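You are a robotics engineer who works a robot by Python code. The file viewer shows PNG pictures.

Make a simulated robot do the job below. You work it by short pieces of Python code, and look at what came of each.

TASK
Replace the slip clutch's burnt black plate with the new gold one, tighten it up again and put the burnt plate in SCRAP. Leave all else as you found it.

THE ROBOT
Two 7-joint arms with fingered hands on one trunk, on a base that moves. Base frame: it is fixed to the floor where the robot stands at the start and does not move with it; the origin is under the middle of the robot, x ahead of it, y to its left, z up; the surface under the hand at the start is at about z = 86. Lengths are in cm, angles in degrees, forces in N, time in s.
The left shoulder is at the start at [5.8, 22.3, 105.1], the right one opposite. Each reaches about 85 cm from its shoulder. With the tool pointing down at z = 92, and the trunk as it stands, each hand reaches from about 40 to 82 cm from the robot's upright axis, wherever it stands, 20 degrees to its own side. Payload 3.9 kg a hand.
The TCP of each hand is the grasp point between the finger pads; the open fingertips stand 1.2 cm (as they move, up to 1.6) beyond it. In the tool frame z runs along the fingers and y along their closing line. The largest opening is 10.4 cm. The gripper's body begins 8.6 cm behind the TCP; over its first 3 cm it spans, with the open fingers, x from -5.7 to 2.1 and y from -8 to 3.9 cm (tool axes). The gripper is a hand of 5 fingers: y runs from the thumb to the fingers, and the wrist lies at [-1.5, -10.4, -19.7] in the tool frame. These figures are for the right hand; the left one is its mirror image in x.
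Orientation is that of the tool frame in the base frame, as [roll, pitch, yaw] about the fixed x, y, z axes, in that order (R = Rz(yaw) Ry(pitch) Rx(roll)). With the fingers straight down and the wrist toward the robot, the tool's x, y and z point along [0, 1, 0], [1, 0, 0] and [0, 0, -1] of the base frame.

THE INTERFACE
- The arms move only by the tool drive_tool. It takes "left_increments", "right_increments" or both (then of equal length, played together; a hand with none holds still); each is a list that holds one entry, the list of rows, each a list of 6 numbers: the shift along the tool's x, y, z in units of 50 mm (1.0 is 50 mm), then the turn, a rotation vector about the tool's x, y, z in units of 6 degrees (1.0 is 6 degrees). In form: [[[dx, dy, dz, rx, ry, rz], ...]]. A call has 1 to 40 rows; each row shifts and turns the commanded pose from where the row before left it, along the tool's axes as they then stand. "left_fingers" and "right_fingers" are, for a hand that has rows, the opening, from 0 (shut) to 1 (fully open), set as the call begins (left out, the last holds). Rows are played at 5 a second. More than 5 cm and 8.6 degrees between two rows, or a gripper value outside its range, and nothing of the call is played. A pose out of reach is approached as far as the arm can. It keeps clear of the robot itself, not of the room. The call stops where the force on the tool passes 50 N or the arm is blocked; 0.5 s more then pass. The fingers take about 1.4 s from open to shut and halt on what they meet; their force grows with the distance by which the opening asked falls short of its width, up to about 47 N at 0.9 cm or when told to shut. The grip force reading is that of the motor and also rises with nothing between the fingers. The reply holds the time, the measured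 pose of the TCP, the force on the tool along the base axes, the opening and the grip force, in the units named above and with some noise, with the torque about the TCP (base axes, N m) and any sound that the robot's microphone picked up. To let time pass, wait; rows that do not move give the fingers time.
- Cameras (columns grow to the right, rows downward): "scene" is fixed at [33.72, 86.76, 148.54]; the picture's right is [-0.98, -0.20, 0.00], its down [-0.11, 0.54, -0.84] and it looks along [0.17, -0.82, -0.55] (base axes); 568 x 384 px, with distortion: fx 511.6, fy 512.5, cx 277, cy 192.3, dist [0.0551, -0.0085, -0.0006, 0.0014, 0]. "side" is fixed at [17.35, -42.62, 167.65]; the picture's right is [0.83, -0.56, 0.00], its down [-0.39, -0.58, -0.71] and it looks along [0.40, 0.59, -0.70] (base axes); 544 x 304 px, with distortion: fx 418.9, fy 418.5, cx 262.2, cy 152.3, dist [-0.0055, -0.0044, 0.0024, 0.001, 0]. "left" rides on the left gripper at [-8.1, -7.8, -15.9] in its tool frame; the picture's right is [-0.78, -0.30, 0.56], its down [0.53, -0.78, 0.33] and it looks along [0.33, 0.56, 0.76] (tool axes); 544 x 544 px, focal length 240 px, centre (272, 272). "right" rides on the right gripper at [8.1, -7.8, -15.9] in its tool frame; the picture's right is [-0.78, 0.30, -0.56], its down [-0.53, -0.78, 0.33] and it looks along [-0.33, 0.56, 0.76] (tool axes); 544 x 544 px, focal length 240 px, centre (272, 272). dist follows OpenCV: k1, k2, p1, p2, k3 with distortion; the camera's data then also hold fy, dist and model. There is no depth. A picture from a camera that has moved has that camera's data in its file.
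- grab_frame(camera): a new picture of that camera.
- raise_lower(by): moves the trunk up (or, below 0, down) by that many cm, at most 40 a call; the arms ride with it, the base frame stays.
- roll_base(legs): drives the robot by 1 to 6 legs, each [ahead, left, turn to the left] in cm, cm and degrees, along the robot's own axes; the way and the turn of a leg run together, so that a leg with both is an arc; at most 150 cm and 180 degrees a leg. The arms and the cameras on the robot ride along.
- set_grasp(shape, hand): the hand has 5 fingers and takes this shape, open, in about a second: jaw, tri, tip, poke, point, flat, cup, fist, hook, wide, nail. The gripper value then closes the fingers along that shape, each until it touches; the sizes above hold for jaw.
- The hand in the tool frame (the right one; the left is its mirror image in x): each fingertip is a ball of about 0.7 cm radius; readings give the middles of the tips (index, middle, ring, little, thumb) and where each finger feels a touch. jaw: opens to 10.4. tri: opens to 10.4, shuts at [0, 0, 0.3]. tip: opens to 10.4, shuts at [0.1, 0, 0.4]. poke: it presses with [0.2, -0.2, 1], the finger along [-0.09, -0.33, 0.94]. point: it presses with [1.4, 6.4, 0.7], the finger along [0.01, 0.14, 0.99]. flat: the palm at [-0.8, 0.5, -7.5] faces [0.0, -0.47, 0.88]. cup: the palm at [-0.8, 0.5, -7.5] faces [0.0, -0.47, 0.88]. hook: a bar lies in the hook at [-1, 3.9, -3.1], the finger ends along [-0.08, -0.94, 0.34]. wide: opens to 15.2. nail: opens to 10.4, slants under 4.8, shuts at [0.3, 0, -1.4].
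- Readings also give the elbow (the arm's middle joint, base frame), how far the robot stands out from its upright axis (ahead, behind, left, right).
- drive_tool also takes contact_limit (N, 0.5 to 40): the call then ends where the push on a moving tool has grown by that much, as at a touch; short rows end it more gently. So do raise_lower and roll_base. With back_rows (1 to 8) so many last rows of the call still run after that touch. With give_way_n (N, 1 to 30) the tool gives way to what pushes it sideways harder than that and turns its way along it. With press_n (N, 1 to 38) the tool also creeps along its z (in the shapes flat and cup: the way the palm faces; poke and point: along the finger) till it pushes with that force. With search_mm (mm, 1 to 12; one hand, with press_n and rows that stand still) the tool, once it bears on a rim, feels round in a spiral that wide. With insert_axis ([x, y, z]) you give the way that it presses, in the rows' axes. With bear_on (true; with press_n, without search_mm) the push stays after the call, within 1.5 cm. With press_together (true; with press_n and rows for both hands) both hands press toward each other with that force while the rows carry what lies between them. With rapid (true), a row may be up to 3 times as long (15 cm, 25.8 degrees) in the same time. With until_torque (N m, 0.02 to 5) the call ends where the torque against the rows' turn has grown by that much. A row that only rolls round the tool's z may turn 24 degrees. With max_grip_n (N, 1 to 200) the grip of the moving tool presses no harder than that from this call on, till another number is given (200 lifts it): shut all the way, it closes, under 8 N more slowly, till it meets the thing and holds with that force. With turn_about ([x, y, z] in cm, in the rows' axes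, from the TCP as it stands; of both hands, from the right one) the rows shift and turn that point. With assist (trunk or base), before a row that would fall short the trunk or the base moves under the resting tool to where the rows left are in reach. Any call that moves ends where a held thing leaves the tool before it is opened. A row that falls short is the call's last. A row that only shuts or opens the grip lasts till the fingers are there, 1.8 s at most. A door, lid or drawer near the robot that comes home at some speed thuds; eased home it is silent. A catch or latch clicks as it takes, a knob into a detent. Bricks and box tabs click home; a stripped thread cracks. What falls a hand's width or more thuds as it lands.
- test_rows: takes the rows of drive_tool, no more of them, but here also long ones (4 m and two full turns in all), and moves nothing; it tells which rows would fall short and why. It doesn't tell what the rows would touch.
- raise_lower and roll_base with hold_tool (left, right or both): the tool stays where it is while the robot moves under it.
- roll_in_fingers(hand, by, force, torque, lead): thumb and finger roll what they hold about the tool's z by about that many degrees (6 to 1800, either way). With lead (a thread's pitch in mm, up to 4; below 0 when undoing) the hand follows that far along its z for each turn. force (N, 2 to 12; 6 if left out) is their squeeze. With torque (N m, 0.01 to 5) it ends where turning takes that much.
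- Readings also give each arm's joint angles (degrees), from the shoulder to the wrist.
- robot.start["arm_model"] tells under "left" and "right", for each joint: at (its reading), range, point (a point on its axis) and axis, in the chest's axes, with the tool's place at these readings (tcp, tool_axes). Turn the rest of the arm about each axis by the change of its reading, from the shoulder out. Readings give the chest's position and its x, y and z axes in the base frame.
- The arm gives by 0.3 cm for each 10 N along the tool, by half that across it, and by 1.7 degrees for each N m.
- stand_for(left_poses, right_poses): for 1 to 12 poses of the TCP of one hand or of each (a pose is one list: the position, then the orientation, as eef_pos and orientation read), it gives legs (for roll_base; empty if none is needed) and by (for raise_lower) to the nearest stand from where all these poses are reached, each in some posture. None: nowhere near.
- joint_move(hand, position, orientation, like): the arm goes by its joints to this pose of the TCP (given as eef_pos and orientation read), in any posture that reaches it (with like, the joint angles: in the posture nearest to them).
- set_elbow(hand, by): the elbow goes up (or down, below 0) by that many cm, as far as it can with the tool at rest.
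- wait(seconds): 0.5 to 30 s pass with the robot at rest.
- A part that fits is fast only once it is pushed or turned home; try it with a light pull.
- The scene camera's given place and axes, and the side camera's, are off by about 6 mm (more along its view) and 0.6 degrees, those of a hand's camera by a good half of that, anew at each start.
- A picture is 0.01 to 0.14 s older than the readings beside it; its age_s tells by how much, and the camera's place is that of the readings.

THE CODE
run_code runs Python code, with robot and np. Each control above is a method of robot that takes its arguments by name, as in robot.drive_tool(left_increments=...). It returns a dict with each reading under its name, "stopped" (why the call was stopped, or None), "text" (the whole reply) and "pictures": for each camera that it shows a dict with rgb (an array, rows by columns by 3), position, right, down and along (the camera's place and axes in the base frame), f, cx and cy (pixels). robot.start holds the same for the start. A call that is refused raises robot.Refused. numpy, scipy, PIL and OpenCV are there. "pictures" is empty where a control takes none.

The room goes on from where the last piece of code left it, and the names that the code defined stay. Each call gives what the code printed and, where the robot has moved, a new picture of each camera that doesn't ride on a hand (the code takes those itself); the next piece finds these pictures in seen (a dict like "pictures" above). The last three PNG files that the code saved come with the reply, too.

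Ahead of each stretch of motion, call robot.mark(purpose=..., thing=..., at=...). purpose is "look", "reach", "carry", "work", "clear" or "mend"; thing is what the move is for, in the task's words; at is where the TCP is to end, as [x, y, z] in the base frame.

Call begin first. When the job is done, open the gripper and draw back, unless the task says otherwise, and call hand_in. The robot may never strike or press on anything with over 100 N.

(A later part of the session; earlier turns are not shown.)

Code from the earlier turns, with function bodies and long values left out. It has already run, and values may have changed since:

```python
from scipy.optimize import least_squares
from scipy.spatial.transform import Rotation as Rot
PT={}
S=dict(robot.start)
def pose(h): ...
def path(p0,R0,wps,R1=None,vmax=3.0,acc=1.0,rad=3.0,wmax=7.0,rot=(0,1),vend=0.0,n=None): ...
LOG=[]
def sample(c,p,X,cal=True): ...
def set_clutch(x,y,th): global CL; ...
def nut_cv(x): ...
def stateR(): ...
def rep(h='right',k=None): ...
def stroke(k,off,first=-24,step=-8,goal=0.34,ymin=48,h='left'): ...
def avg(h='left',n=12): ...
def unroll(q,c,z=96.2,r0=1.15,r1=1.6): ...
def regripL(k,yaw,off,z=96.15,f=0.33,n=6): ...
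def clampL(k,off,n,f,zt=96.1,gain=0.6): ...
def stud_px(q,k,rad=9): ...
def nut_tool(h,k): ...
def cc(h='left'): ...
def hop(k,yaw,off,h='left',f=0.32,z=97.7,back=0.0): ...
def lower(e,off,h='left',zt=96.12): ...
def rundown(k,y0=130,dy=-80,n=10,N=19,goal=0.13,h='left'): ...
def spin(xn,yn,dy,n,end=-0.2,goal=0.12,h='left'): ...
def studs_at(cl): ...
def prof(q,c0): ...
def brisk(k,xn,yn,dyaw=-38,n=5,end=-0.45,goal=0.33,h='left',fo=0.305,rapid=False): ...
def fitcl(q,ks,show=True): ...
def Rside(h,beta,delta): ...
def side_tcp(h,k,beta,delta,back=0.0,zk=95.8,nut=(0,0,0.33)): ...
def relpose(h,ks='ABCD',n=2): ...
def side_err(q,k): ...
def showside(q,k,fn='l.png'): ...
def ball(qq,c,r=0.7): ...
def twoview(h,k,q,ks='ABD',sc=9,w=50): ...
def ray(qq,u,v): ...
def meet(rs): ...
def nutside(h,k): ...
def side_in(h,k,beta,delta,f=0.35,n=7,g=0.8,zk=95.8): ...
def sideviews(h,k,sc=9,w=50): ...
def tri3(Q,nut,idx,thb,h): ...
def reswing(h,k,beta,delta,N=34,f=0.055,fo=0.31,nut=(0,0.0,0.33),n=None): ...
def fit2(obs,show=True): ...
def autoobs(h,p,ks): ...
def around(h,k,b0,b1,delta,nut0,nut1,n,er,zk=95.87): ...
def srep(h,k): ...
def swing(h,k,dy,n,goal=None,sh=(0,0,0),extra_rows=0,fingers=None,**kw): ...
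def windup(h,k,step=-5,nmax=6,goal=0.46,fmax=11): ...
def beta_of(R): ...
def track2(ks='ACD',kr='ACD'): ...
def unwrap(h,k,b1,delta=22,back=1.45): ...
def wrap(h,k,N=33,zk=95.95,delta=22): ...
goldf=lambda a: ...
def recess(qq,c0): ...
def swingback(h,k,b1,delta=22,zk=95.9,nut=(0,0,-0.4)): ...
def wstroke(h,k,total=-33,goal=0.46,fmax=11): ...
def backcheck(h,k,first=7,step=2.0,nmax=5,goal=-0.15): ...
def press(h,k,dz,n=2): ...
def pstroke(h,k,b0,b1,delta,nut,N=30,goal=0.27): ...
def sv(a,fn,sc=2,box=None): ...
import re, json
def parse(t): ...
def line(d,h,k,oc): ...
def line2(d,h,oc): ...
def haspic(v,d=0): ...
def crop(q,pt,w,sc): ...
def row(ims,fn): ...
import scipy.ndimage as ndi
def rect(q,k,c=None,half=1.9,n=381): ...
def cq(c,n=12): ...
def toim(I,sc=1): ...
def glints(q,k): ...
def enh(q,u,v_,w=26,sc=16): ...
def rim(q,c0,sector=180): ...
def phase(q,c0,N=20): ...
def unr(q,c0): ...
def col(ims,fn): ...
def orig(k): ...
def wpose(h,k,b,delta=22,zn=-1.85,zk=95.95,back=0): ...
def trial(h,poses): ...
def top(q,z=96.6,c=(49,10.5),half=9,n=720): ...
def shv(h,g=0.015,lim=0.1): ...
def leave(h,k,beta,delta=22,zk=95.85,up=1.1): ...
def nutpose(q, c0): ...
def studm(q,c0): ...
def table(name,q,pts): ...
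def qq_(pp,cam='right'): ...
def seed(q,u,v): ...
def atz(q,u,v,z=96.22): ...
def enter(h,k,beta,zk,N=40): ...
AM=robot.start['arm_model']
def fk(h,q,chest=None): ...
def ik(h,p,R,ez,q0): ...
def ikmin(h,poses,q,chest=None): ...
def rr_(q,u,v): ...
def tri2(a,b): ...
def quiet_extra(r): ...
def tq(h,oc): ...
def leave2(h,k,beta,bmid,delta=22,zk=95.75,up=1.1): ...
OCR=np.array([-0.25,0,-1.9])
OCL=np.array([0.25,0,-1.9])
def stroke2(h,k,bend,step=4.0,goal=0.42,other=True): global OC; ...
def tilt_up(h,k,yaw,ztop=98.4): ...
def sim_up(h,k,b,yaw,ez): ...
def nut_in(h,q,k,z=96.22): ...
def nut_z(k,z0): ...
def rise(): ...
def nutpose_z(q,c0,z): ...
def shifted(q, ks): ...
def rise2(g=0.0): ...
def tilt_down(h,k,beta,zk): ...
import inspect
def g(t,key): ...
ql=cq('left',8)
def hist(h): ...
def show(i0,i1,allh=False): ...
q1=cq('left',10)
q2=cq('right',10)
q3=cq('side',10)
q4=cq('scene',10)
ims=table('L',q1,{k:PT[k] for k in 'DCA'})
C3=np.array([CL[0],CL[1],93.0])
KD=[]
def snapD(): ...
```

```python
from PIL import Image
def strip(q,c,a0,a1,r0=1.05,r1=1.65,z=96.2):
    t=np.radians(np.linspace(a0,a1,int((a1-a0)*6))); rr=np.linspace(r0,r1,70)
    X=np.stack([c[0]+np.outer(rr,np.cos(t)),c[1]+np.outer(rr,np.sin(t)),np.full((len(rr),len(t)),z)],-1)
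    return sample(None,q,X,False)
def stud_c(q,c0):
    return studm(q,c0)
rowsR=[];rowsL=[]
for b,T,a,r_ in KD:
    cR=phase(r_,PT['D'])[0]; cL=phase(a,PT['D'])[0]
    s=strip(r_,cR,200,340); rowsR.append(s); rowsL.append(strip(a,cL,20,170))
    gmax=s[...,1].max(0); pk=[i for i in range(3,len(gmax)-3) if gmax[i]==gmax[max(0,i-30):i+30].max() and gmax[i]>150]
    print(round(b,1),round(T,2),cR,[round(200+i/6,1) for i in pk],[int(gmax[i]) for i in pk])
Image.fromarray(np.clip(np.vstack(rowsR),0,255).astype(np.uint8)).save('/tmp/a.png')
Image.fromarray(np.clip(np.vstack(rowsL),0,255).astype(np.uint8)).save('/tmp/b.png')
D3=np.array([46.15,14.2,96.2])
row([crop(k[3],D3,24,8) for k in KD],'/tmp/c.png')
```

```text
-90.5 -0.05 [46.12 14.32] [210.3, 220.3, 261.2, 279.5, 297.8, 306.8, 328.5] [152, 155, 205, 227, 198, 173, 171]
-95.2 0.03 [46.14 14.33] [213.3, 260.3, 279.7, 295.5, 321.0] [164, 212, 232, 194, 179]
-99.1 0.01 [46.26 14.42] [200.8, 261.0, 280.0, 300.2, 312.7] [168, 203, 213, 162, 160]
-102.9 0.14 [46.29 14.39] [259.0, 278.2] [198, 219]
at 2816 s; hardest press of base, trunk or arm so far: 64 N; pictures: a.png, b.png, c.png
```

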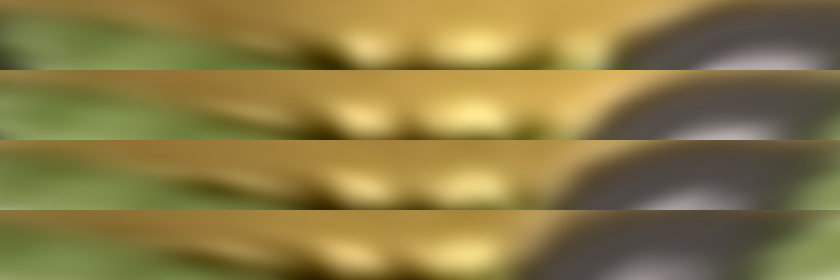

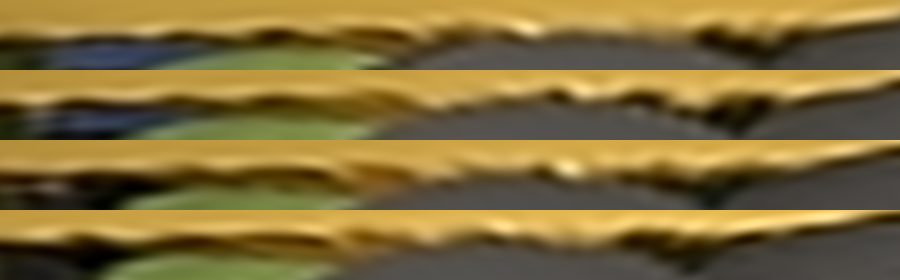

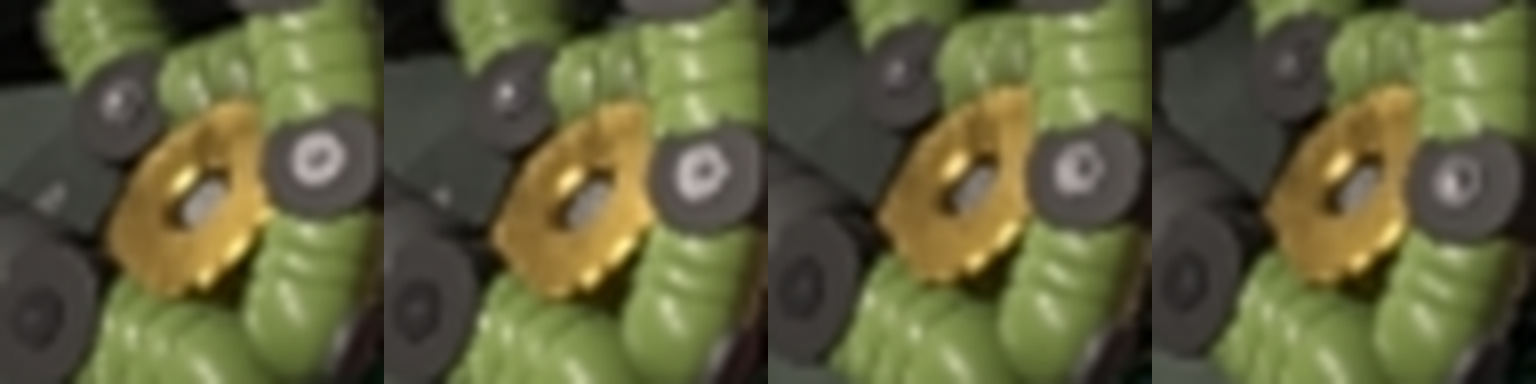

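```python
robot.mark(purpose='work', thing='clutch nut', at=[50.0,9.2,95.2])
OC=OCR
KB=[]
def snapB():
    a=cq('left',6); b=cq('right',6); KB.append((beta_of(pose('right')[1]),tq('right',OCR),a,b))
snapB()
for b in (127,123,119,116):
    T=stroke2('right','B',b,4.5,goal=0.4); snapB()
    if T>0.38: break
B3=np.array([PT['B'][0],PT['B'][1],96.2])
row([crop(k[2],B3,22,7) for k in KB],'/tmp/a.png')
row([crop(k[3],B3,30,5) for k in KB],'/tmp/b.png')
rowsR=[];rowsL=[]
for b,T,a,r_ in KB:
    cR=phase(r_,PT['B']); cL=phase(a,PT['B']); print(round(b,1),round(T,2),cR,cL)
    rowsR.append(strip(r_,cR[0],-120,60)); rowsL.append(strip(a,cL[0],30,210))
Image.fromarray(np.clip(np.vstack(rowsL+[np.zeros((10,1080,3))]+rowsR),0,255).astype(np.uint8)).save('/tmp/c.png')
```

```text
B b 127.4 T 0.07 F [-0.6  2.3 -0.4] g 28 elbow 117 J5 -134 | other T 0.12  
  B b 123.4 T 0.10 F [ 0.2  3.  -1.2] g 40 elbow 117 J5 -131 | other T 0.11  
  B b 119.6 T 0.12 F [-0.4  2.2 -1.1] g 40 elbow 116 J5 -128 | other T 0.10  
  B b 116.3 T 0.19 F [ 0.6  1.9 -2.6] g 40 elbow 116 J5 -125 | other T 0.05  
131.0 -0.02 (array([50.97,  7.94]), np.float64(10.8), np.float64(0.008), 260) (array([50.78,  7.43]), np.float64(13.1), np.float64(0.031), 102)
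127.4 0.07 (array([50.88,  7.83]), np.float64(9.6), np.float64(0.006), 252) (array([50.78,  7.43]), np.float64(9.7), np.float64(0.016), 102)
123.4 0.1 (array([50.91,  7.86]), np.float64(7.4), np.float64(0.009), 197) (array([50.77,  7.41]), np.float64(11.3), np.float64(0.013), 94)
119.6 0.12 (array([51.05,  7.8 ]), np.float64(4.2), np.float64(0.008), 186) (array([50.74,  7.38]), np.float64(4.7), np.float64(0.007), 93)
116.3 0.19 (array([50.93,  7.98]), np.float64(0.9), np.float64(0.013), 188) (array([50.72,  7.35]), np.float64(1.3), np.float64(0.01), 105)
at 2819 s; hardest press of base, trunk or arm so far: 64 N; pictures: scene, side, a.png, b.png, c.png
```

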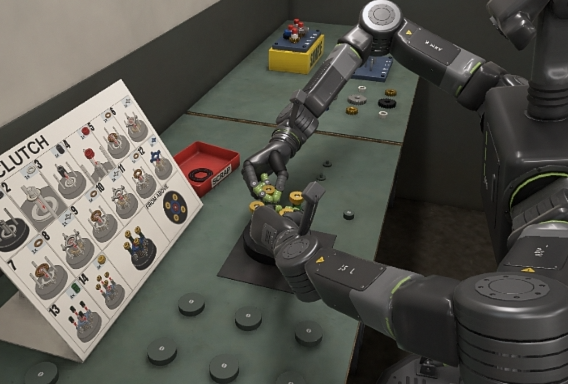

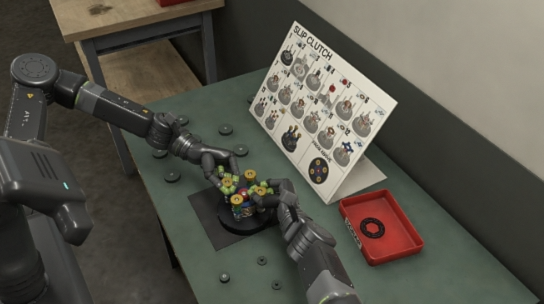

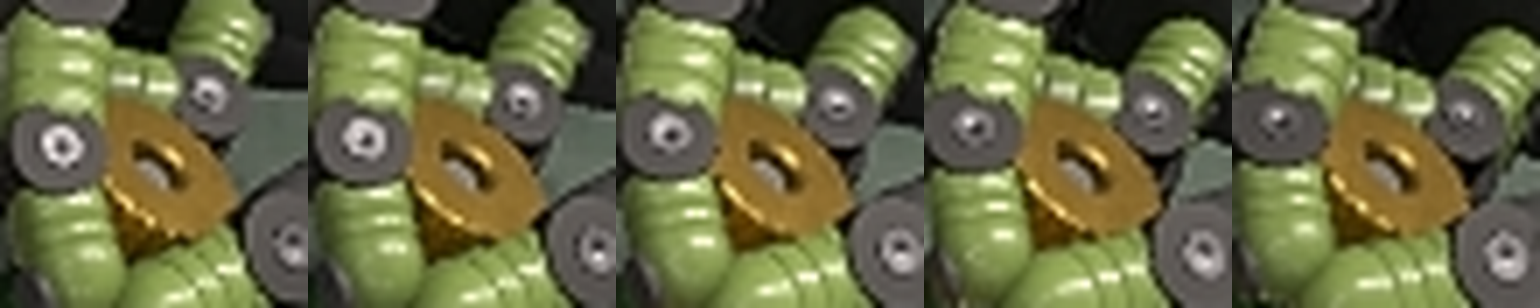

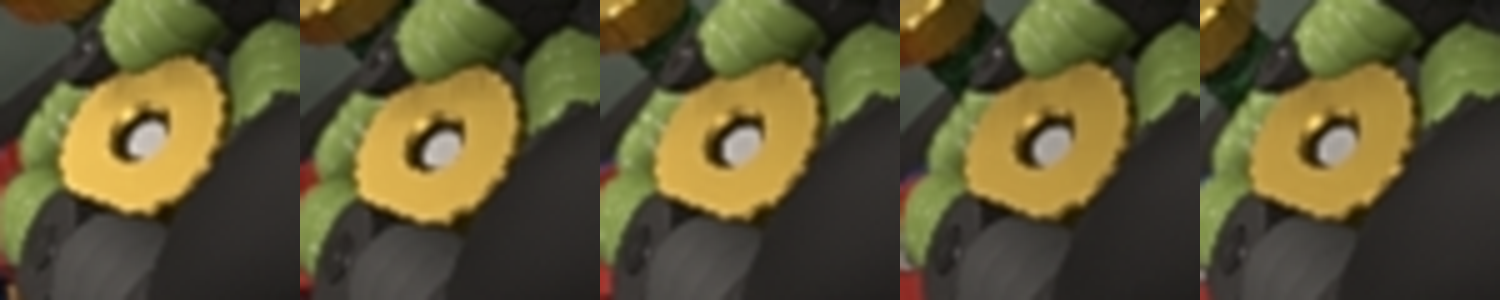

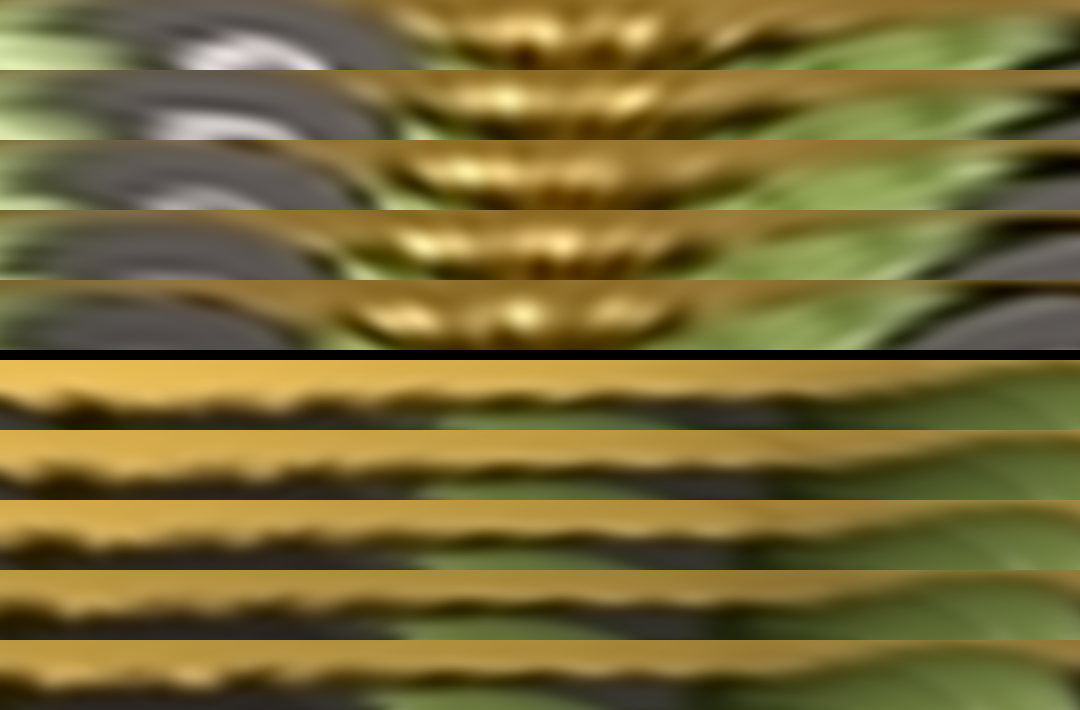

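```python
OC=OCR
n0=len(KB)-1
for b in (113,110,107,104,101):
    T=stroke2('right','B',b,3.5,goal=0.45); snapB()
    if T>0.42 or S['stopped']: break
rowsL=[]
for b,T,a,r_ in KB[n0:]:
    cR=phase(r_,PT['B']); cL=phase(a,PT['B']); print(round(b,1),round(T,2),cR,cL)
    rowsL.append(strip(a,cL[0],60,180))
Image.fromarray(np.clip(np.vstack(rowsL),0,255).astype(np.uint8)).save('/tmp/c.png')
print(srep('right','B'))
```

```text
B b 114.0 T 0.37 F [-1.7  1.5 -1.6] g 40 elbow 115 J5 -123 | other T 0.14  
  B b 111.1 T 0.50 F [-0.4  5.5 -1.2] g 40 elbow 112 J5 -121 | other T 0.07  
116.3 0.19 (array([50.93,  7.98]), np.float64(0.9), np.float64(0.013), 188) (array([50.72,  7.35]), np.float64(1.3), np.float64(0.01), 105)
114.0 0.37 (array([50.98,  7.87]), np.float64(17.7), np.float64(0.016), 179) (array([50.74,  7.39]), np.float64(14.2), np.float64(0.021), 108)
111.1 0.5 (array([50.95,  7.77]), np.float64(1.1), np.float64(0.009), 167) (array([50.73,  7.39]), np.float64(15.6), np.float64(0.003), 113)
  >> beta 111.1 Tnut 0.50 Ftool [-0.4  5.5 -1.2] g 40.0 tips [0.36, 0.25, 0.0] [0.28, -0.92, 0.02] touch [[0.27, 1.34, -1.7], [-0.69, 0.38, -3.22], -, -, [0.1, -1.19, -1.4]] nut [-0.26 -0.05 -2.09]
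(np.float64(0.49766795578244755), array([-0.40718431,  5.50959025, -1.22008859]))
at 2820 s; hardest press of base, trunk or arm so far: 64 N; pictures: scene, side, c.png
```

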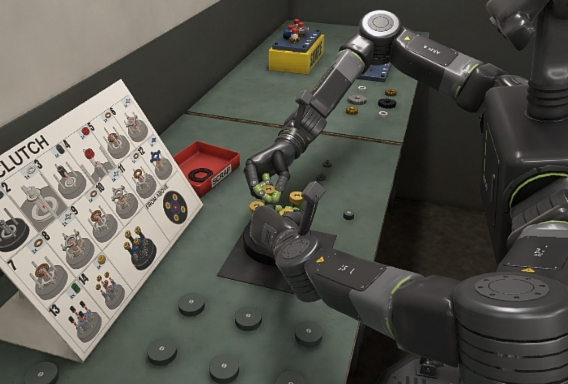

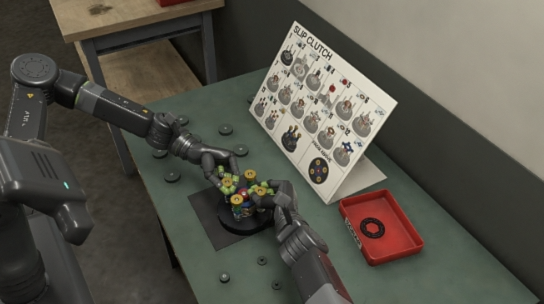

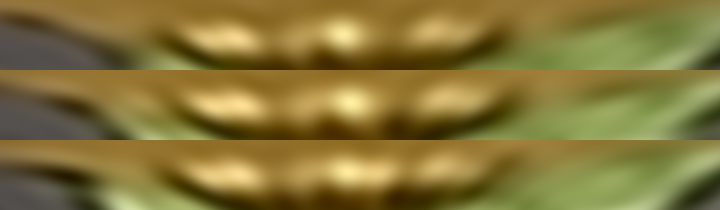

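```python
OC=OCR
stroke2('right','B',115.5,5,goal=0.7)
OC=OCL
robot.mark(purpose='work', thing='clutch nut', at=[45.8,12.2,95.1])
KD=[]
def snapD(tag=''):
    a=cq('left',6); b=cq('right',6); KD.append((beta_of(pose('left')[1]),tq('left',OCL),a,b,tag))
snapD('start')
unwrap('left','D',-70,back=1.35); snapD('open')
ims=table('L',KD[-1][2],{k:PT[k] for k in 'DCA'})
wrap('left','D',N=40,zk=95.75); snapD('closed')
D3=np.array([PT['D'][0],PT['D'][1]+0.3,96.2])
row([crop(k[3],D3,24,8) for k in KD],'/tmp/a.png'); row(ims,'/tmp/b.png')
```

```text
B b 113.7 T 0.29 F [ 0.6 -1.4 -0.2] g 40 elbow 115 J5 -122 | other T 0.08  
  B b 116.0 T 0.16 F [ 0.3 -3.8  0.1] g 40 elbow 115 J5 -124 | other T 0.14  
left t 2823.9 pos [46.44, 13.48, 95.49] ori [-179.5, 68.1, 110.2] F [-0.1, 0.0, 0.7] T [0.0, -0.01, 0.01] gap 3.34 grip 0.0 stopped None
    err [ 0.14 -0.13  0.01]
    tips [-0.07, 2.34, 0.4] [0.01, -2.38, 0.33] touch [] []
L D c [46.   13.88] r 1.35 k 1.07 cen -0.098 far 0.180 near -0.375 lat 0.01 area 0.270  d(far) 0.121  d(len) 0.210
L C c [45.11  8.33] r 1.38 k 1.32 cen -0.178 far 0.075 near -0.420 lat 0.01 area 0.237  d(far) 0.178  d(len) 0.216
L A c [51.56 12.91] r 1.36 k 1.48 cen -0.144 far 0.090 near -0.360 lat -0.00 area 0.234  d(far) 0.148  d(len) 0.223
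    nut before [-0.13 -0.26 -0.5 ]
left t 2825.2 pos [46.98, 12.74, 95.17] ori [-178.8, 68.0, 111.0] F [1.1, 9.2, 0.5] T [-0.09, 0.02, -0.15] gap 1.14 grip 9.6 stopped None
    err [ 0.44  0.43 -0.12]
left t 2826.2 pos [46.94, 12.35, 95.11] ori [-179.3, 68.1, 110.0] F [1.6, 8.8, -0.2] T [-0.06, -0.06, -0.36] gap 1.15 grip 40.1 stopped None
    err [ 0.35  0.17 -0.13]
  >> beta -70.8 Tnut -0.28 Ftool [ 3.1  4.4 -7.1] g 40.1 tips [-0.38, 0.25, -0.05] [-0.2, -0.86, 0.16] touch [[-0.17, 0.81, -0.92], [0.66, 0.33, -3.21], -, -, [-0.12, -1.11, -1.22]] nut [-0.03 -0.36 -1.78]
at 2826 s; hardest press of base, trunk or arm so far: 64 N; pictures: scene, side, a.png, b.png
```

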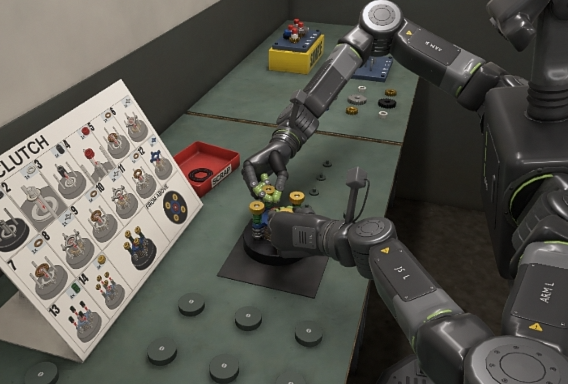

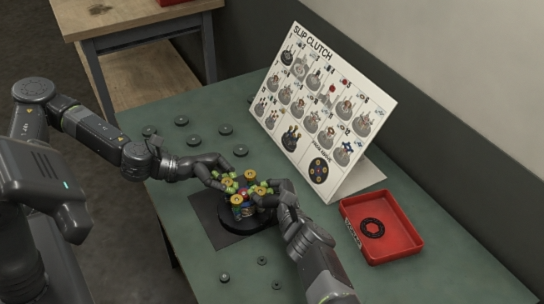

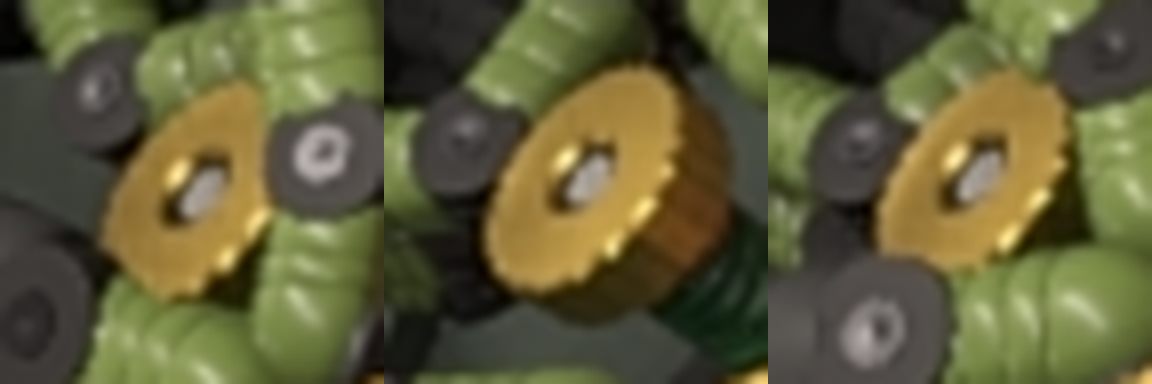

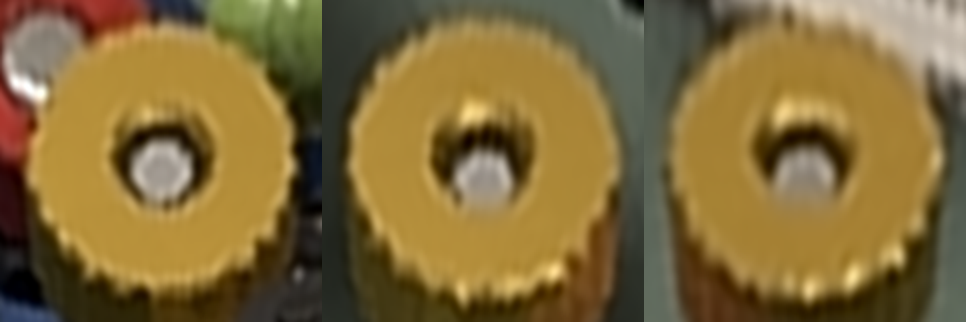

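```python
OC=OCL
n0=len(KD)-1
for b in (-75,-79,-82,-85,-88,-91,-94,-97):
    T=stroke2('left','D',b,5,goal=0.47); snapD()
    if T>0.45 or S['stopped']: break
def bore(q,c0):
    # specular spot + stud give a fixed reference that is not hidden by the fingers
    return studm(q,c0)
rowsR=[]
for b,T,a,r_,tag in KD[n0:]:
    rowsR.append(crop(r_,D3,20,5))
row(rowsR[:5],'/tmp/a.png')
if len(rowsR)>5: row(rowsR[4:],'/tmp/b.png')
print([(round(k[0]),round(k[1],2)) for k in KD[n0:]])
```

```text
D b -73.3 T -0.08 F [ 0.9  4.3 -2.3] g 40 elbow 107 J5 12 | other T 0.09  
  D b -75.1 T -0.00 F [-0.   3.2 -1.8] g 40 elbow 107 J5 14 | other T 0.21  
  D b -79.1 T 0.08 F [2.2 2.2 0.2] g 40 elbow 107 J5 17 | other T 0.14  
  D b -82.0 T 0.16 F [7.2 0.6 4.3] g 40 elbow 107 J5 20 | other T 0.15  
  D b -84.6 T 0.39 F [5.  1.5 1.9] g 40 elbow 107 J5 24 | other T 0.13  
  D b -87.4 T 0.49 F [ 2.   0.8 -0.2] g 40 elbow 109 J5 28 | other T 0.12  
[(-71, np.float64(-0.28)), (-75, np.float64(-0.0)), (-79, np.float64(0.08)), (-82, np.float64(0.16)), (-85, np.float64(0.39)), (-87, np.float64(0.49))]
at 2830 s; hardest press of base, trunk or arm so far: 64 N; pictures: scene, side, a.png, b.png
```

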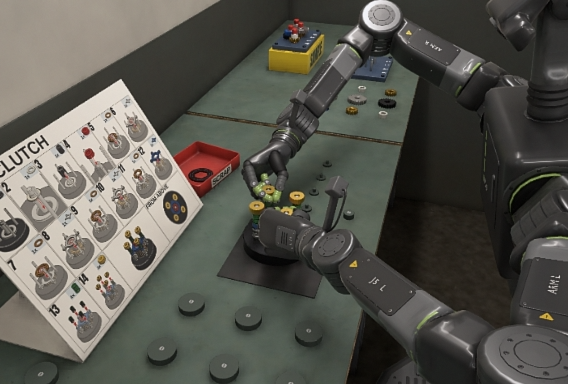

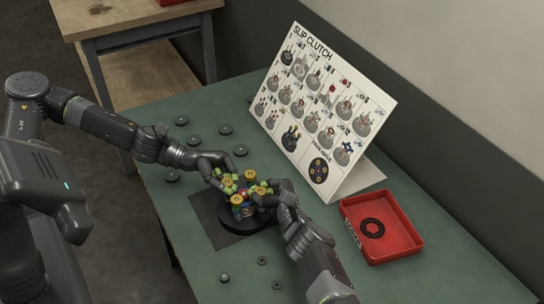

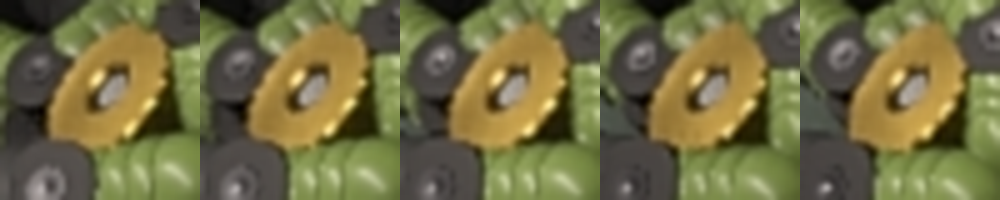

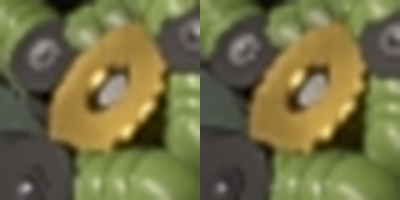

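```python
def glint_track(seq,cam,k,a0,a1,off=(0,0)):
    rows_=[]; c=np.array(PT[k][:2])+off; ref=None; out=[]
    s=np.linspace(-0.9,0.9,91)
    def patch(q,c):
        X=np.stack([c[0]+s[:,None]+0*s[None,:],c[1]+s[None,:]+0*s[:,None],np.full((91,91),96.22)],-1); P=sample(None,q,X,False)
        m=np.hypot(s[:,None],s[None,:])<0.85; v=P[m]; return ((v-v.mean(0))/v.std()).ravel()
    for e in seq:
        q=e[cam]
        if ref is None: c=nutpose(q,c)[0]; ref=patch(q,c)
        else: c=least_squares(lambda x:patch(q,x)-ref,c,diff_step=None,x_scale=0.05,method='lm').x if False else min((c+np.array([dx,dy]) for dx in np.arange(-0.3,0.31,0.02) for dy in np.arange(-0.4,0.41,0.04)),key=lambda x:((patch(q,x)-ref)**2).sum())
        st=strip(q,c,a0,a1); rows_.append(st); gm=ndi.gaussian_filter1d(st[15:55,:,1].max(0),6)
        pk=[round(a0+i/6,1) for i in range(8,len(gm)-8) if gm[i]==gm[max(0,i-35):i+35].max() and gm[i]>np.percentile(gm,55)]
        print(round(e[0],1),round(e[1],2),np.round(c,2),pk)
    return np.clip(np.vstack(rows_),0,255).astype(np.uint8)
Image.fromarray(glint_track(KD[1:],3,'D',220,340,(0,0.3))).save('/tmp/a.png')
```

```text
-70.3 0.01 [46.2  14.23] [237.5, 257.5, 280.2, 299.8]
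-70.8 -0.28 [46.3  14.15] [240.3, 261.0, 283.8, 301.8, 321.8]
-75.1 -0.0 [46.3  14.15] [241.3, 260.3, 283.5, 301.7]
-79.1 0.08 [46.3  14.15] [238.8, 259.5, 283.0, 301.7]
-82.0 0.16 [46.3  14.15] [241.2, 258.7, 283.0, 301.7]
-84.6 0.39 [46.3  14.15] [238.2, 258.3, 280.7, 298.3]
-87.4 0.49 [46.3  14.15] [238.0, 257.7, 280.2, 299.5]
at 2830 s; hardest press of base, trunk or arm so far: 64 N; pictures: a.png
```

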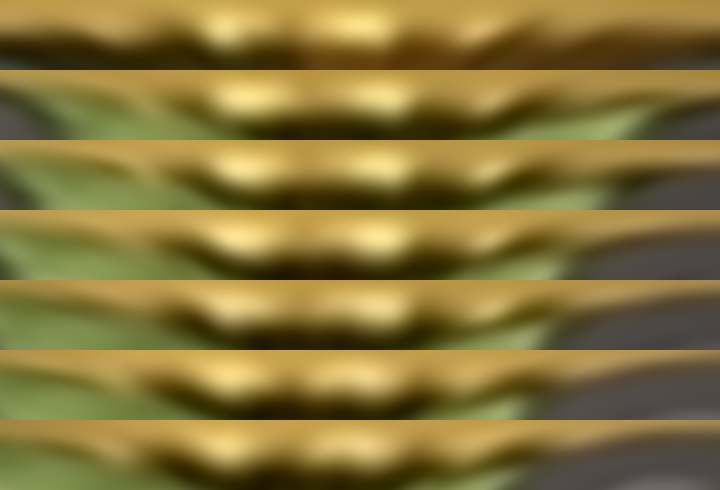

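```python
def show2(i0,i1):
  for i in range(i0,i1):
    t=LOG[i]
    for h in ('left','right'):
        try:
            gf=float(g(t,h+'_grasp_force')); ori=eval(g(t,h+'_orientation'))
        except Exception as e: continue
        R=Rot.from_euler('xyz',ori,degrees=True).as_matrix()
        pos=np.array(eval(g(t,h+'_eef_pos'))); F=np.array(eval(g(t,h+'_force')))
        ex=[l[:90] for l in t.split('\n') if re.search('rolled|stopped|leant|reach',l)]
        print(i,g(t,'clock'),h[0],np.round(pos,1).tolist(),'b %.0f d %.0f'%(beta_of(R),np.degrees(np.arcsin(-R[2,2]))),'g',gf,'F',F.tolist(),'J',np.round(eval(g(t,h+'_joint angles'))).astype(int).tolist(),'el',np.round(eval(g(t,h+'_elbow'))).astype(int).tolist(),ex or '')
show2(512,521); print('...'); show2(536,561)
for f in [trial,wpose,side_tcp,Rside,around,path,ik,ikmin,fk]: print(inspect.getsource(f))
```

```text
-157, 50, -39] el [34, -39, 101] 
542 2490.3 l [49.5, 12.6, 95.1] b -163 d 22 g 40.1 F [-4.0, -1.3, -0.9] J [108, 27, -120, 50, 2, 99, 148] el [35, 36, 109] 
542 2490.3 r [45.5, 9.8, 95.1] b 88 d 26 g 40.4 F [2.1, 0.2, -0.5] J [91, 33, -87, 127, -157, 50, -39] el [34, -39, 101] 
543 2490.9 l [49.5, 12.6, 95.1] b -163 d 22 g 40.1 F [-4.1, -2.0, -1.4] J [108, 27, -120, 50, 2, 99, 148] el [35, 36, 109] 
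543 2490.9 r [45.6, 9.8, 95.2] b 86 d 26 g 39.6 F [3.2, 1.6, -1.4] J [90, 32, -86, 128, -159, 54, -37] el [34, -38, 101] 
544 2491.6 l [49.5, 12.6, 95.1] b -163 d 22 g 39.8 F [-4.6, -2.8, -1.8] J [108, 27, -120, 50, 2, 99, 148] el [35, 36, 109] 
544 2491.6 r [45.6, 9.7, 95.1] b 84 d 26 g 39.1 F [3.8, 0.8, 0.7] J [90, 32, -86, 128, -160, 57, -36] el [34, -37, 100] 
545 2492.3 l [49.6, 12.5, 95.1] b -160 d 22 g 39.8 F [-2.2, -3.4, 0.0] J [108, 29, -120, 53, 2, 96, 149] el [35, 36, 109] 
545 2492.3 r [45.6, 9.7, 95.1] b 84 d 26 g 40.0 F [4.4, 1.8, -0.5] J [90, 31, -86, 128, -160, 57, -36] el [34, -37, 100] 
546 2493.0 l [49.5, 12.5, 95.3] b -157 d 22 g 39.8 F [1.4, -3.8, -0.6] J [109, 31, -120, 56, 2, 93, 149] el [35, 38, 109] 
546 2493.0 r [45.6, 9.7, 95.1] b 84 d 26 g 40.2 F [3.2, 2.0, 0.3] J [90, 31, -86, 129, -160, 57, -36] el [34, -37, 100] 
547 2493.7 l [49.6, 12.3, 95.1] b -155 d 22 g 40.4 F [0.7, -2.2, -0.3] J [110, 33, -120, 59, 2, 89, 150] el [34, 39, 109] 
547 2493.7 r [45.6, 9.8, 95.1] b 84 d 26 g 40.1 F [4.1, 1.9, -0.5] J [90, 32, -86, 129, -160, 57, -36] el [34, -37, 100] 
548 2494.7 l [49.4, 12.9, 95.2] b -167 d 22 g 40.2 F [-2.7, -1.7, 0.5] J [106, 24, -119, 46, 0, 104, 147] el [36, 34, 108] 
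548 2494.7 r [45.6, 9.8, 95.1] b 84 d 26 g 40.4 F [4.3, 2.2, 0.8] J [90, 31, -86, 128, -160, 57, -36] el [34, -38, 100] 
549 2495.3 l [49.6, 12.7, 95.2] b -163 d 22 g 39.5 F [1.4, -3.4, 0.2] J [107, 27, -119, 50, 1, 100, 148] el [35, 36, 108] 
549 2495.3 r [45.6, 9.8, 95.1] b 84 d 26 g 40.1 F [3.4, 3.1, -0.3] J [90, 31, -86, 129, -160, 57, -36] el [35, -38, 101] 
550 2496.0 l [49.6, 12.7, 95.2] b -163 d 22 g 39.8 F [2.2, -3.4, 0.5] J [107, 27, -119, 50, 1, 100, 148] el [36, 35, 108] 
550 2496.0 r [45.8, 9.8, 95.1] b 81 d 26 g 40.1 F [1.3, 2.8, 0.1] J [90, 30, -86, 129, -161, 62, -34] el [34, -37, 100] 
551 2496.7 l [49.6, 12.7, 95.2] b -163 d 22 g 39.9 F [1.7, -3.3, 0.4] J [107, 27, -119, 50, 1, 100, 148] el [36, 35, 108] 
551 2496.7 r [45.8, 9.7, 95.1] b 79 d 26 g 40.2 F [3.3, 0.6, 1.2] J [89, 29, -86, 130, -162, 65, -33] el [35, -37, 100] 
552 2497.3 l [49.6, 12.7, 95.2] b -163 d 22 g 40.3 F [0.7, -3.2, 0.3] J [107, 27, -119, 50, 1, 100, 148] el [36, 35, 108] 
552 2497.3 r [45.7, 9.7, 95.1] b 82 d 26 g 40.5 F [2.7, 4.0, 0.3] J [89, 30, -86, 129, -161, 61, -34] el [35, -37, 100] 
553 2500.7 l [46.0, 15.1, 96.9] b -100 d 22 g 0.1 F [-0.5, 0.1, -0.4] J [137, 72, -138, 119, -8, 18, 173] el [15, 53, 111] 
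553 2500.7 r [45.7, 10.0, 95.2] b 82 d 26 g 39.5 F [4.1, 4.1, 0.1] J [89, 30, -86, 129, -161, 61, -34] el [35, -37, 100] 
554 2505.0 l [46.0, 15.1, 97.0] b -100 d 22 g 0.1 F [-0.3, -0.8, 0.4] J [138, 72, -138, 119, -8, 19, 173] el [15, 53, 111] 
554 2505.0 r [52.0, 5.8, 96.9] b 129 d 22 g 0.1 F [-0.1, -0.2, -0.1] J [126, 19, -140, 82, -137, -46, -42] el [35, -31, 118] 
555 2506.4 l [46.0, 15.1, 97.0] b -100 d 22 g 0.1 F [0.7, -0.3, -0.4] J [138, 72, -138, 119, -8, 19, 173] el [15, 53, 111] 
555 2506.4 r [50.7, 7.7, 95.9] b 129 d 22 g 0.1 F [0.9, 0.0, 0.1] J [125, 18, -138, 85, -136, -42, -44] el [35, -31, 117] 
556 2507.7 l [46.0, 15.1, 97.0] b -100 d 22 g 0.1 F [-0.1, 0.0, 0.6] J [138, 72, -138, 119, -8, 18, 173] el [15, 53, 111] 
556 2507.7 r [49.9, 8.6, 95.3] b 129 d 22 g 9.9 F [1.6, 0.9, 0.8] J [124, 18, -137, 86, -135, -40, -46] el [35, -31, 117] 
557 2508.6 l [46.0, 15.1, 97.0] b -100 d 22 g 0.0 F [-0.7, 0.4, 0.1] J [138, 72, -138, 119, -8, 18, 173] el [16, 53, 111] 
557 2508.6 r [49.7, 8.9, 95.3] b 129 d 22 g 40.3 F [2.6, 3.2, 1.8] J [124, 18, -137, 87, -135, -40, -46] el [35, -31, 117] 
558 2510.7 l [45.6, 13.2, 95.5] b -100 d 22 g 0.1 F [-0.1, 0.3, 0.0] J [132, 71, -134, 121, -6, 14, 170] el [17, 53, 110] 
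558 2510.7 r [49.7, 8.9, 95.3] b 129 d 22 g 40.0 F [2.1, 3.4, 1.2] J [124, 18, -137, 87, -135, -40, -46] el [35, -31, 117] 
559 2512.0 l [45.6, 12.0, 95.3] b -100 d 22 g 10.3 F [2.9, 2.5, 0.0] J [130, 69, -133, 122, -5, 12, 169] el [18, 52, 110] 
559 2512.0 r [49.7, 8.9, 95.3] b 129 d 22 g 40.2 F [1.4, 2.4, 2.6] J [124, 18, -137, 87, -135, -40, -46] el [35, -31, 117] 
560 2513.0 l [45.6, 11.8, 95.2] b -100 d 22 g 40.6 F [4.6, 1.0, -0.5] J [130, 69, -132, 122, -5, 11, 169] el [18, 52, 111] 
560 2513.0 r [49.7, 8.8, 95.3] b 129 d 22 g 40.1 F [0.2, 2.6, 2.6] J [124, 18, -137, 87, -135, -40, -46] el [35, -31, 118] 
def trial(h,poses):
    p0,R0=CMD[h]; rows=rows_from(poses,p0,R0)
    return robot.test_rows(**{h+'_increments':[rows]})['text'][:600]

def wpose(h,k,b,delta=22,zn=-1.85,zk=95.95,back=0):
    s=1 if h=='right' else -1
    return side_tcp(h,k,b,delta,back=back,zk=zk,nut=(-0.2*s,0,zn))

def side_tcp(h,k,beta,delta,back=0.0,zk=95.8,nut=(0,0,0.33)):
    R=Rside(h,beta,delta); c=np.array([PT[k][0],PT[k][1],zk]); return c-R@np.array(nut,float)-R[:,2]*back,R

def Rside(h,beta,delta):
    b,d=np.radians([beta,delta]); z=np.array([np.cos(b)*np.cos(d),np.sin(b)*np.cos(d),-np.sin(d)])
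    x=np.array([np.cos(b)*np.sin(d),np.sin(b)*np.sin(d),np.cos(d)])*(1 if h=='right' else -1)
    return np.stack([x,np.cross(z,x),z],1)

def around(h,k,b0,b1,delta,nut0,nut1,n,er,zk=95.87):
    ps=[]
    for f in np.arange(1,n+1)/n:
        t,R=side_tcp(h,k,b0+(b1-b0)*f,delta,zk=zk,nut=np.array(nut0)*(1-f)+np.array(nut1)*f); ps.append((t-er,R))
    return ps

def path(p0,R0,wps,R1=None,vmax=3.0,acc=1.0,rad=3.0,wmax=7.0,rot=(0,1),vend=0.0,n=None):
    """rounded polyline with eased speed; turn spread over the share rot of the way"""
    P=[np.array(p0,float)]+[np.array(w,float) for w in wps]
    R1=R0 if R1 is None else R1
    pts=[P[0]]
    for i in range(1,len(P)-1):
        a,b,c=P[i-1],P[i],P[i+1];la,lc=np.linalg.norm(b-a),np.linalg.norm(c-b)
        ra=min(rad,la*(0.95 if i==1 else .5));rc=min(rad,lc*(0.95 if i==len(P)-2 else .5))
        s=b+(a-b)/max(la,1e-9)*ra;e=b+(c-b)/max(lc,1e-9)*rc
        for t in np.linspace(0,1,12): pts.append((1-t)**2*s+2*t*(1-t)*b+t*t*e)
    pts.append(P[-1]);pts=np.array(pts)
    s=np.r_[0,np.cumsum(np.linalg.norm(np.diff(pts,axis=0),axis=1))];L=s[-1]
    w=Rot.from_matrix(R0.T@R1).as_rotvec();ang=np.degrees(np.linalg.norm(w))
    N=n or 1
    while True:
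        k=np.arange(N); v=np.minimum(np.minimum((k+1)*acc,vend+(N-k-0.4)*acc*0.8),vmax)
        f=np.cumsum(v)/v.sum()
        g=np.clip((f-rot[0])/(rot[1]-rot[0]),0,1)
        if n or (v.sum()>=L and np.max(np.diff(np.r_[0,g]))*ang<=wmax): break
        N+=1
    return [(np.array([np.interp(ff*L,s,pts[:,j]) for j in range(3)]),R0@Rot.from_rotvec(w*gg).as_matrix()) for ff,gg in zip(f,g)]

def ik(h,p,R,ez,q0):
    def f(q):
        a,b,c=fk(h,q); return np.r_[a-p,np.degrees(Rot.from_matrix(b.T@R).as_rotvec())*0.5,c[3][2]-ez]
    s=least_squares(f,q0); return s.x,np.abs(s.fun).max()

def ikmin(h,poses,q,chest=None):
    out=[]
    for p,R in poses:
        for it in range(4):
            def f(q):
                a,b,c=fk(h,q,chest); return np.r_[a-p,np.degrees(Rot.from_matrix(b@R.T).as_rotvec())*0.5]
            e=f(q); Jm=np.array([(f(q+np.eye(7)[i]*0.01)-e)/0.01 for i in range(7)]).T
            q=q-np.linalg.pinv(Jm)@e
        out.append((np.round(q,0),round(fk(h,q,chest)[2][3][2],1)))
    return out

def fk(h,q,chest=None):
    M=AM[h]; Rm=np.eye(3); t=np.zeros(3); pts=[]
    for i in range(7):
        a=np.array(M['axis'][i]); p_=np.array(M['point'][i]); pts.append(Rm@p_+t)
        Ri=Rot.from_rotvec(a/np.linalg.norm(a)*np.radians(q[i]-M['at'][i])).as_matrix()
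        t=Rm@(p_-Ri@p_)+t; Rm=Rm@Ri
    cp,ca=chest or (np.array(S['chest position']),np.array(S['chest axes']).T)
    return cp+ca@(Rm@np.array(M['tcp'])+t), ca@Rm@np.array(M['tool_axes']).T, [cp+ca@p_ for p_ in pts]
at 2830 s; hardest press of base, trunk or arm so far: 64 N; pictures: none, as the robot has not moved
```

```python
print(AM['right']['range'],AM['left']['range'])
print(S['chest position'],S['chest axes'],S['trunk travel left (down, up)'],S['robot x, y, heading'],S['stands out'])
cp0=np.array(S['chest position']); ca0=np.array(S['chest axes']).T
def ikc(h,p,R,ez,q0,chest):
    def f(q):
        a,b,c=fk(h,q,chest); return np.r_[a-p,np.degrees(Rot.from_matrix(b.T@R).as_rotvec())*0.5,c[3][2]-ez]
    s=least_squares(f,q0); return s.x,np.abs(s.fun).max(),fk(h,s.x,chest)[2][3]
for sh in [(0,0,0),(0,0,6),(0,0,12),(-6,0,0),(0,8,0),(-6,8,0),(-6,8,6),(0,8,8)]:
    ch=(cp0+np.array(sh),ca0); print('shift',sh)
    for b in (89,79,69,59):
        p,R=wpose('right','C',b,22,zk=95.8)
        o=[]
        for ez in (98,104):
            q,e,el=ikc('right',p,R,ez,np.array([90,30,-86,129,-161,62,-34.]),ch); o.append((np.round(q).astype(int).tolist(),round(e,1)))
        print('   ',b,o)
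    p,R=wpose('left','A',-150,22,zk=95.75); q,e,el=ikc('left',p,R,109,np.array([108,27,-120,50,2,99,148.]),ch); print('    left A -150',np.round(q),round(e,1))
```

```text
[[-66.0, 170.0], [-23.0, 147.0], [-147.0, 147.0], [2.0, 144.0], [-164.0, 164.0], [-115.0, 115.0], [-172.0, 172.0]] [[-66.0, 170.0], [-23.0, 147.0], [-147.0, 147.0], [2.0, 144.0], [-164.0, 164.0], [-115.0, 115.0], [-172.0, 172.0]]
[2.18, 0.18, 105.29] [[0.9849, 0.0005, -0.1731], [-0.0008, 1.0, -0.0016], [0.1731, 0.0017, 0.9849]] [-17.5, 21.6] [0.02, 0.06, 0.0] [57.8, 42.4, 60.7, 42.4]
shift (0, 0, 0)
    89 [([86, 34, -82, 127, -159, 48, -41], np.float64(0.0)), ([99, 34, -96, 127, -165, 44, -25], np.float64(0.0))]
    79 [([86, 29, -84, 130, -166, 64, -31], np.float64(0.0)), ([99, 29, -96, 130, -168, 61, -18], np.float64(0.0))]
    69 [([87, 23, -86, 131, -170, 79, -24], np.float64(0.0)), ([99, 23, -97, 131, -168, 77, -13], np.float64(0.0))]
    59 [([88, 16, -87, 130, -173, 94, -19], np.float64(0.0)), ([99, 16, -97, 130, -167, 92, -8], np.float64(0.0))]
    left A -150 [ 111.   35. -120.   62.    3.   84.  151.] 0.0
shift (0, 0, 6)
    89 [([73, 33, -80, 124, -168, 45, -45], np.float64(0.0)), ([87, 34, -95, 124, -175, 43, -27], np.float64(0.0))]
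    79 [([74, 30, -84, 127, -177, 60, -34], np.float64(0.0)), ([87, 29, -97, 127, -179, 60, -19], np.float64(0.0))]
    69 [([75, 24, -87, 128, -182, 76, -27], np.float64(0.0)), ([88, 23, -99, 128, -180, 76, -14], np.float64(0.0))]
    59 [([76, 17, -90, 127, -185, 91, -22], np.float64(0.0)), ([88, 16, -100, 127, -179, 91, -9], np.float64(0.0))]
    left A -150 [  97.   36. -105.   59.   -9.   84.  152.] 0.0
shift (0, 0, 12)
    89 [([58, 32, -75, 120, -174, 40, -52], np.float64(0.0)), ([74, 34, -92, 120, -184, 39, -30], np.float64(0.0))]
    79 [([60, 29, -80, 122, -186, 54, -39], np.float64(0.0)), ([75, 30, -96, 122, -189, 56, -22], np.float64(0.0))]
    69 [([62, 25, -85, 123, -193, 69, -30], np.float64(0.0)), ([76, 24, -99, 123, -191, 72, -16], np.float64(0.0))]
    59 [([64, 19, -89, 122, -196, 84, -25], np.float64(0.0)), ([77, 18, -102, 122, -191, 87, -11], np.float64(0.0))]
    left A -150 [ 84.  34. -90.  54. -23.  86. 152.] 0.0
shift (-6, 0, 0)
    89 [([86, 32, -80, 115, -151, 39, -49], np.float64(0.0)), ([99, 33, -95, 115, -159, 34, -31], np.float64(0.0))]
    79 [([86, 29, -82, 119, -162, 53, -37], np.float64(0.0)), ([99, 29, -96, 119, -165, 50, -22], np.float64(0.0))]
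    69 [([87, 25, -83, 120, -168, 68, -29], np.float64(0.0)), ([99, 25, -96, 120, -167, 66, -16], np.float64(0.0))]
    59 [([87, 19, -85, 120, -171, 83, -23], np.float64(0.0)), ([99, 19, -96, 120, -167, 80, -11], np.float64(0.0))]
    left A -150 [ 111.    8. -181.   30.   63.  110.  138.] 0.0
shift (0, 8, 0)
    89 [([82, 50, -77, 132, -150, 39, -50], np.float64(0.0)), ([99, 50, -96, 132, -161, 34, -32], np.float64(0.0))]
    79 [([83, 46, -80, 136, -162, 54, -36], np.float64(0.0)), ([99, 47, -97, 136, -167, 51, -22], np.float64(0.0))]
    69 [([85, 41, -83, 139, -169, 71, -28], np.float64(0.0)), ([99, 41, -97, 139, -170, 69, -15], np.float64(0.0))]
    59 [([86, 33, -85, 140, -172, 88, -22], np.float64(0.0)), ([99, 33, -98, 140, -169, 86, -10], np.float64(0.0))]
    left A -150 [ 110.   28. -117.   65.    4.   75.  154.] 0.0
shift (-6, 8, 0)
    89 [([83, 46, -76, 120, -141, 32, -61], np.float64(0.0)), ([99, 47, -95, 120, -153, 26, -40], np.float64(0.0))]
    79 [([83, 44, -78, 124, -157, 45, -43], np.float64(0.0)), ([99, 45, -96, 124, -163, 41, -27], np.float64(0.0))]
    69 [([84, 40, -80, 128, -165, 61, -32], np.float64(0.0)), ([99, 40, -96, 128, -167, 58, -19], np.float64(0.0))]
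    59 [([86, 34, -82, 129, -170, 76, -26], np.float64(0.0)), ([99, 35, -96, 129, -168, 74, -14], np.float64(0.0))]
    left A -150 [ 111.    9. -148.   34.   35.   95.  146.] 0.0
shift (-6, 8, 6)
    89 [([68, 44, -69, 117, -146, 30, -68], np.float64(0.0)), ([84, 46, -89, 117, -161, 25, -43], np.float64(0.0))]
    79 [([69, 43, -73, 122, -165, 42, -47], np.float64(0.0)), ([84, 44, -91, 122, -173, 40, -28], np.float64(0.0))]
    69 [([70, 39, -77, 125, -176, 57, -35], np.float64(0.0)), ([85, 40, -94, 125, -178, 56, -20], np.float64(0.0))]
    59 [([73, 34, -81, 126, -181, 73, -28], np.float64(0.0)), ([87, 35, -96, 126, -180, 73, -15], np.float64(0.0))]
    left A -150 [  99.   12. -125.   29.   12.   93.  148.] 0.0
shift (0, 8, 8)
    89 [([60, 47, -69, 128, -160, 35, -59], np.float64(0.0)), ([77, 50, -89, 128, -174, 32, -36], np.float64(0.0))]
    79 [([62, 45, -74, 132, -176, 48, -42], np.float64(0.0)), ([79, 46, -93, 132, -183, 48, -25], np.float64(0.0))]
    69 [([65, 41, -81, 135, -185, 65, -32], np.float64(0.0)), ([81, 41, -97, 135, -187, 66, -18], np.float64(0.0))]
    59 [([68, 34, -86, 135, -189, 81, -25], np.float64(0.0)), ([83, 34, -101, 135, -187, 83, -12], np.float64(0.0))]
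    left A -150 [  94.   29. -101.   60.  -12.   75.  155.] 0.0
at 2830 s; hardest press of base, trunk or arm so far: 64 N; pictures: none, as the robot has not moved
```

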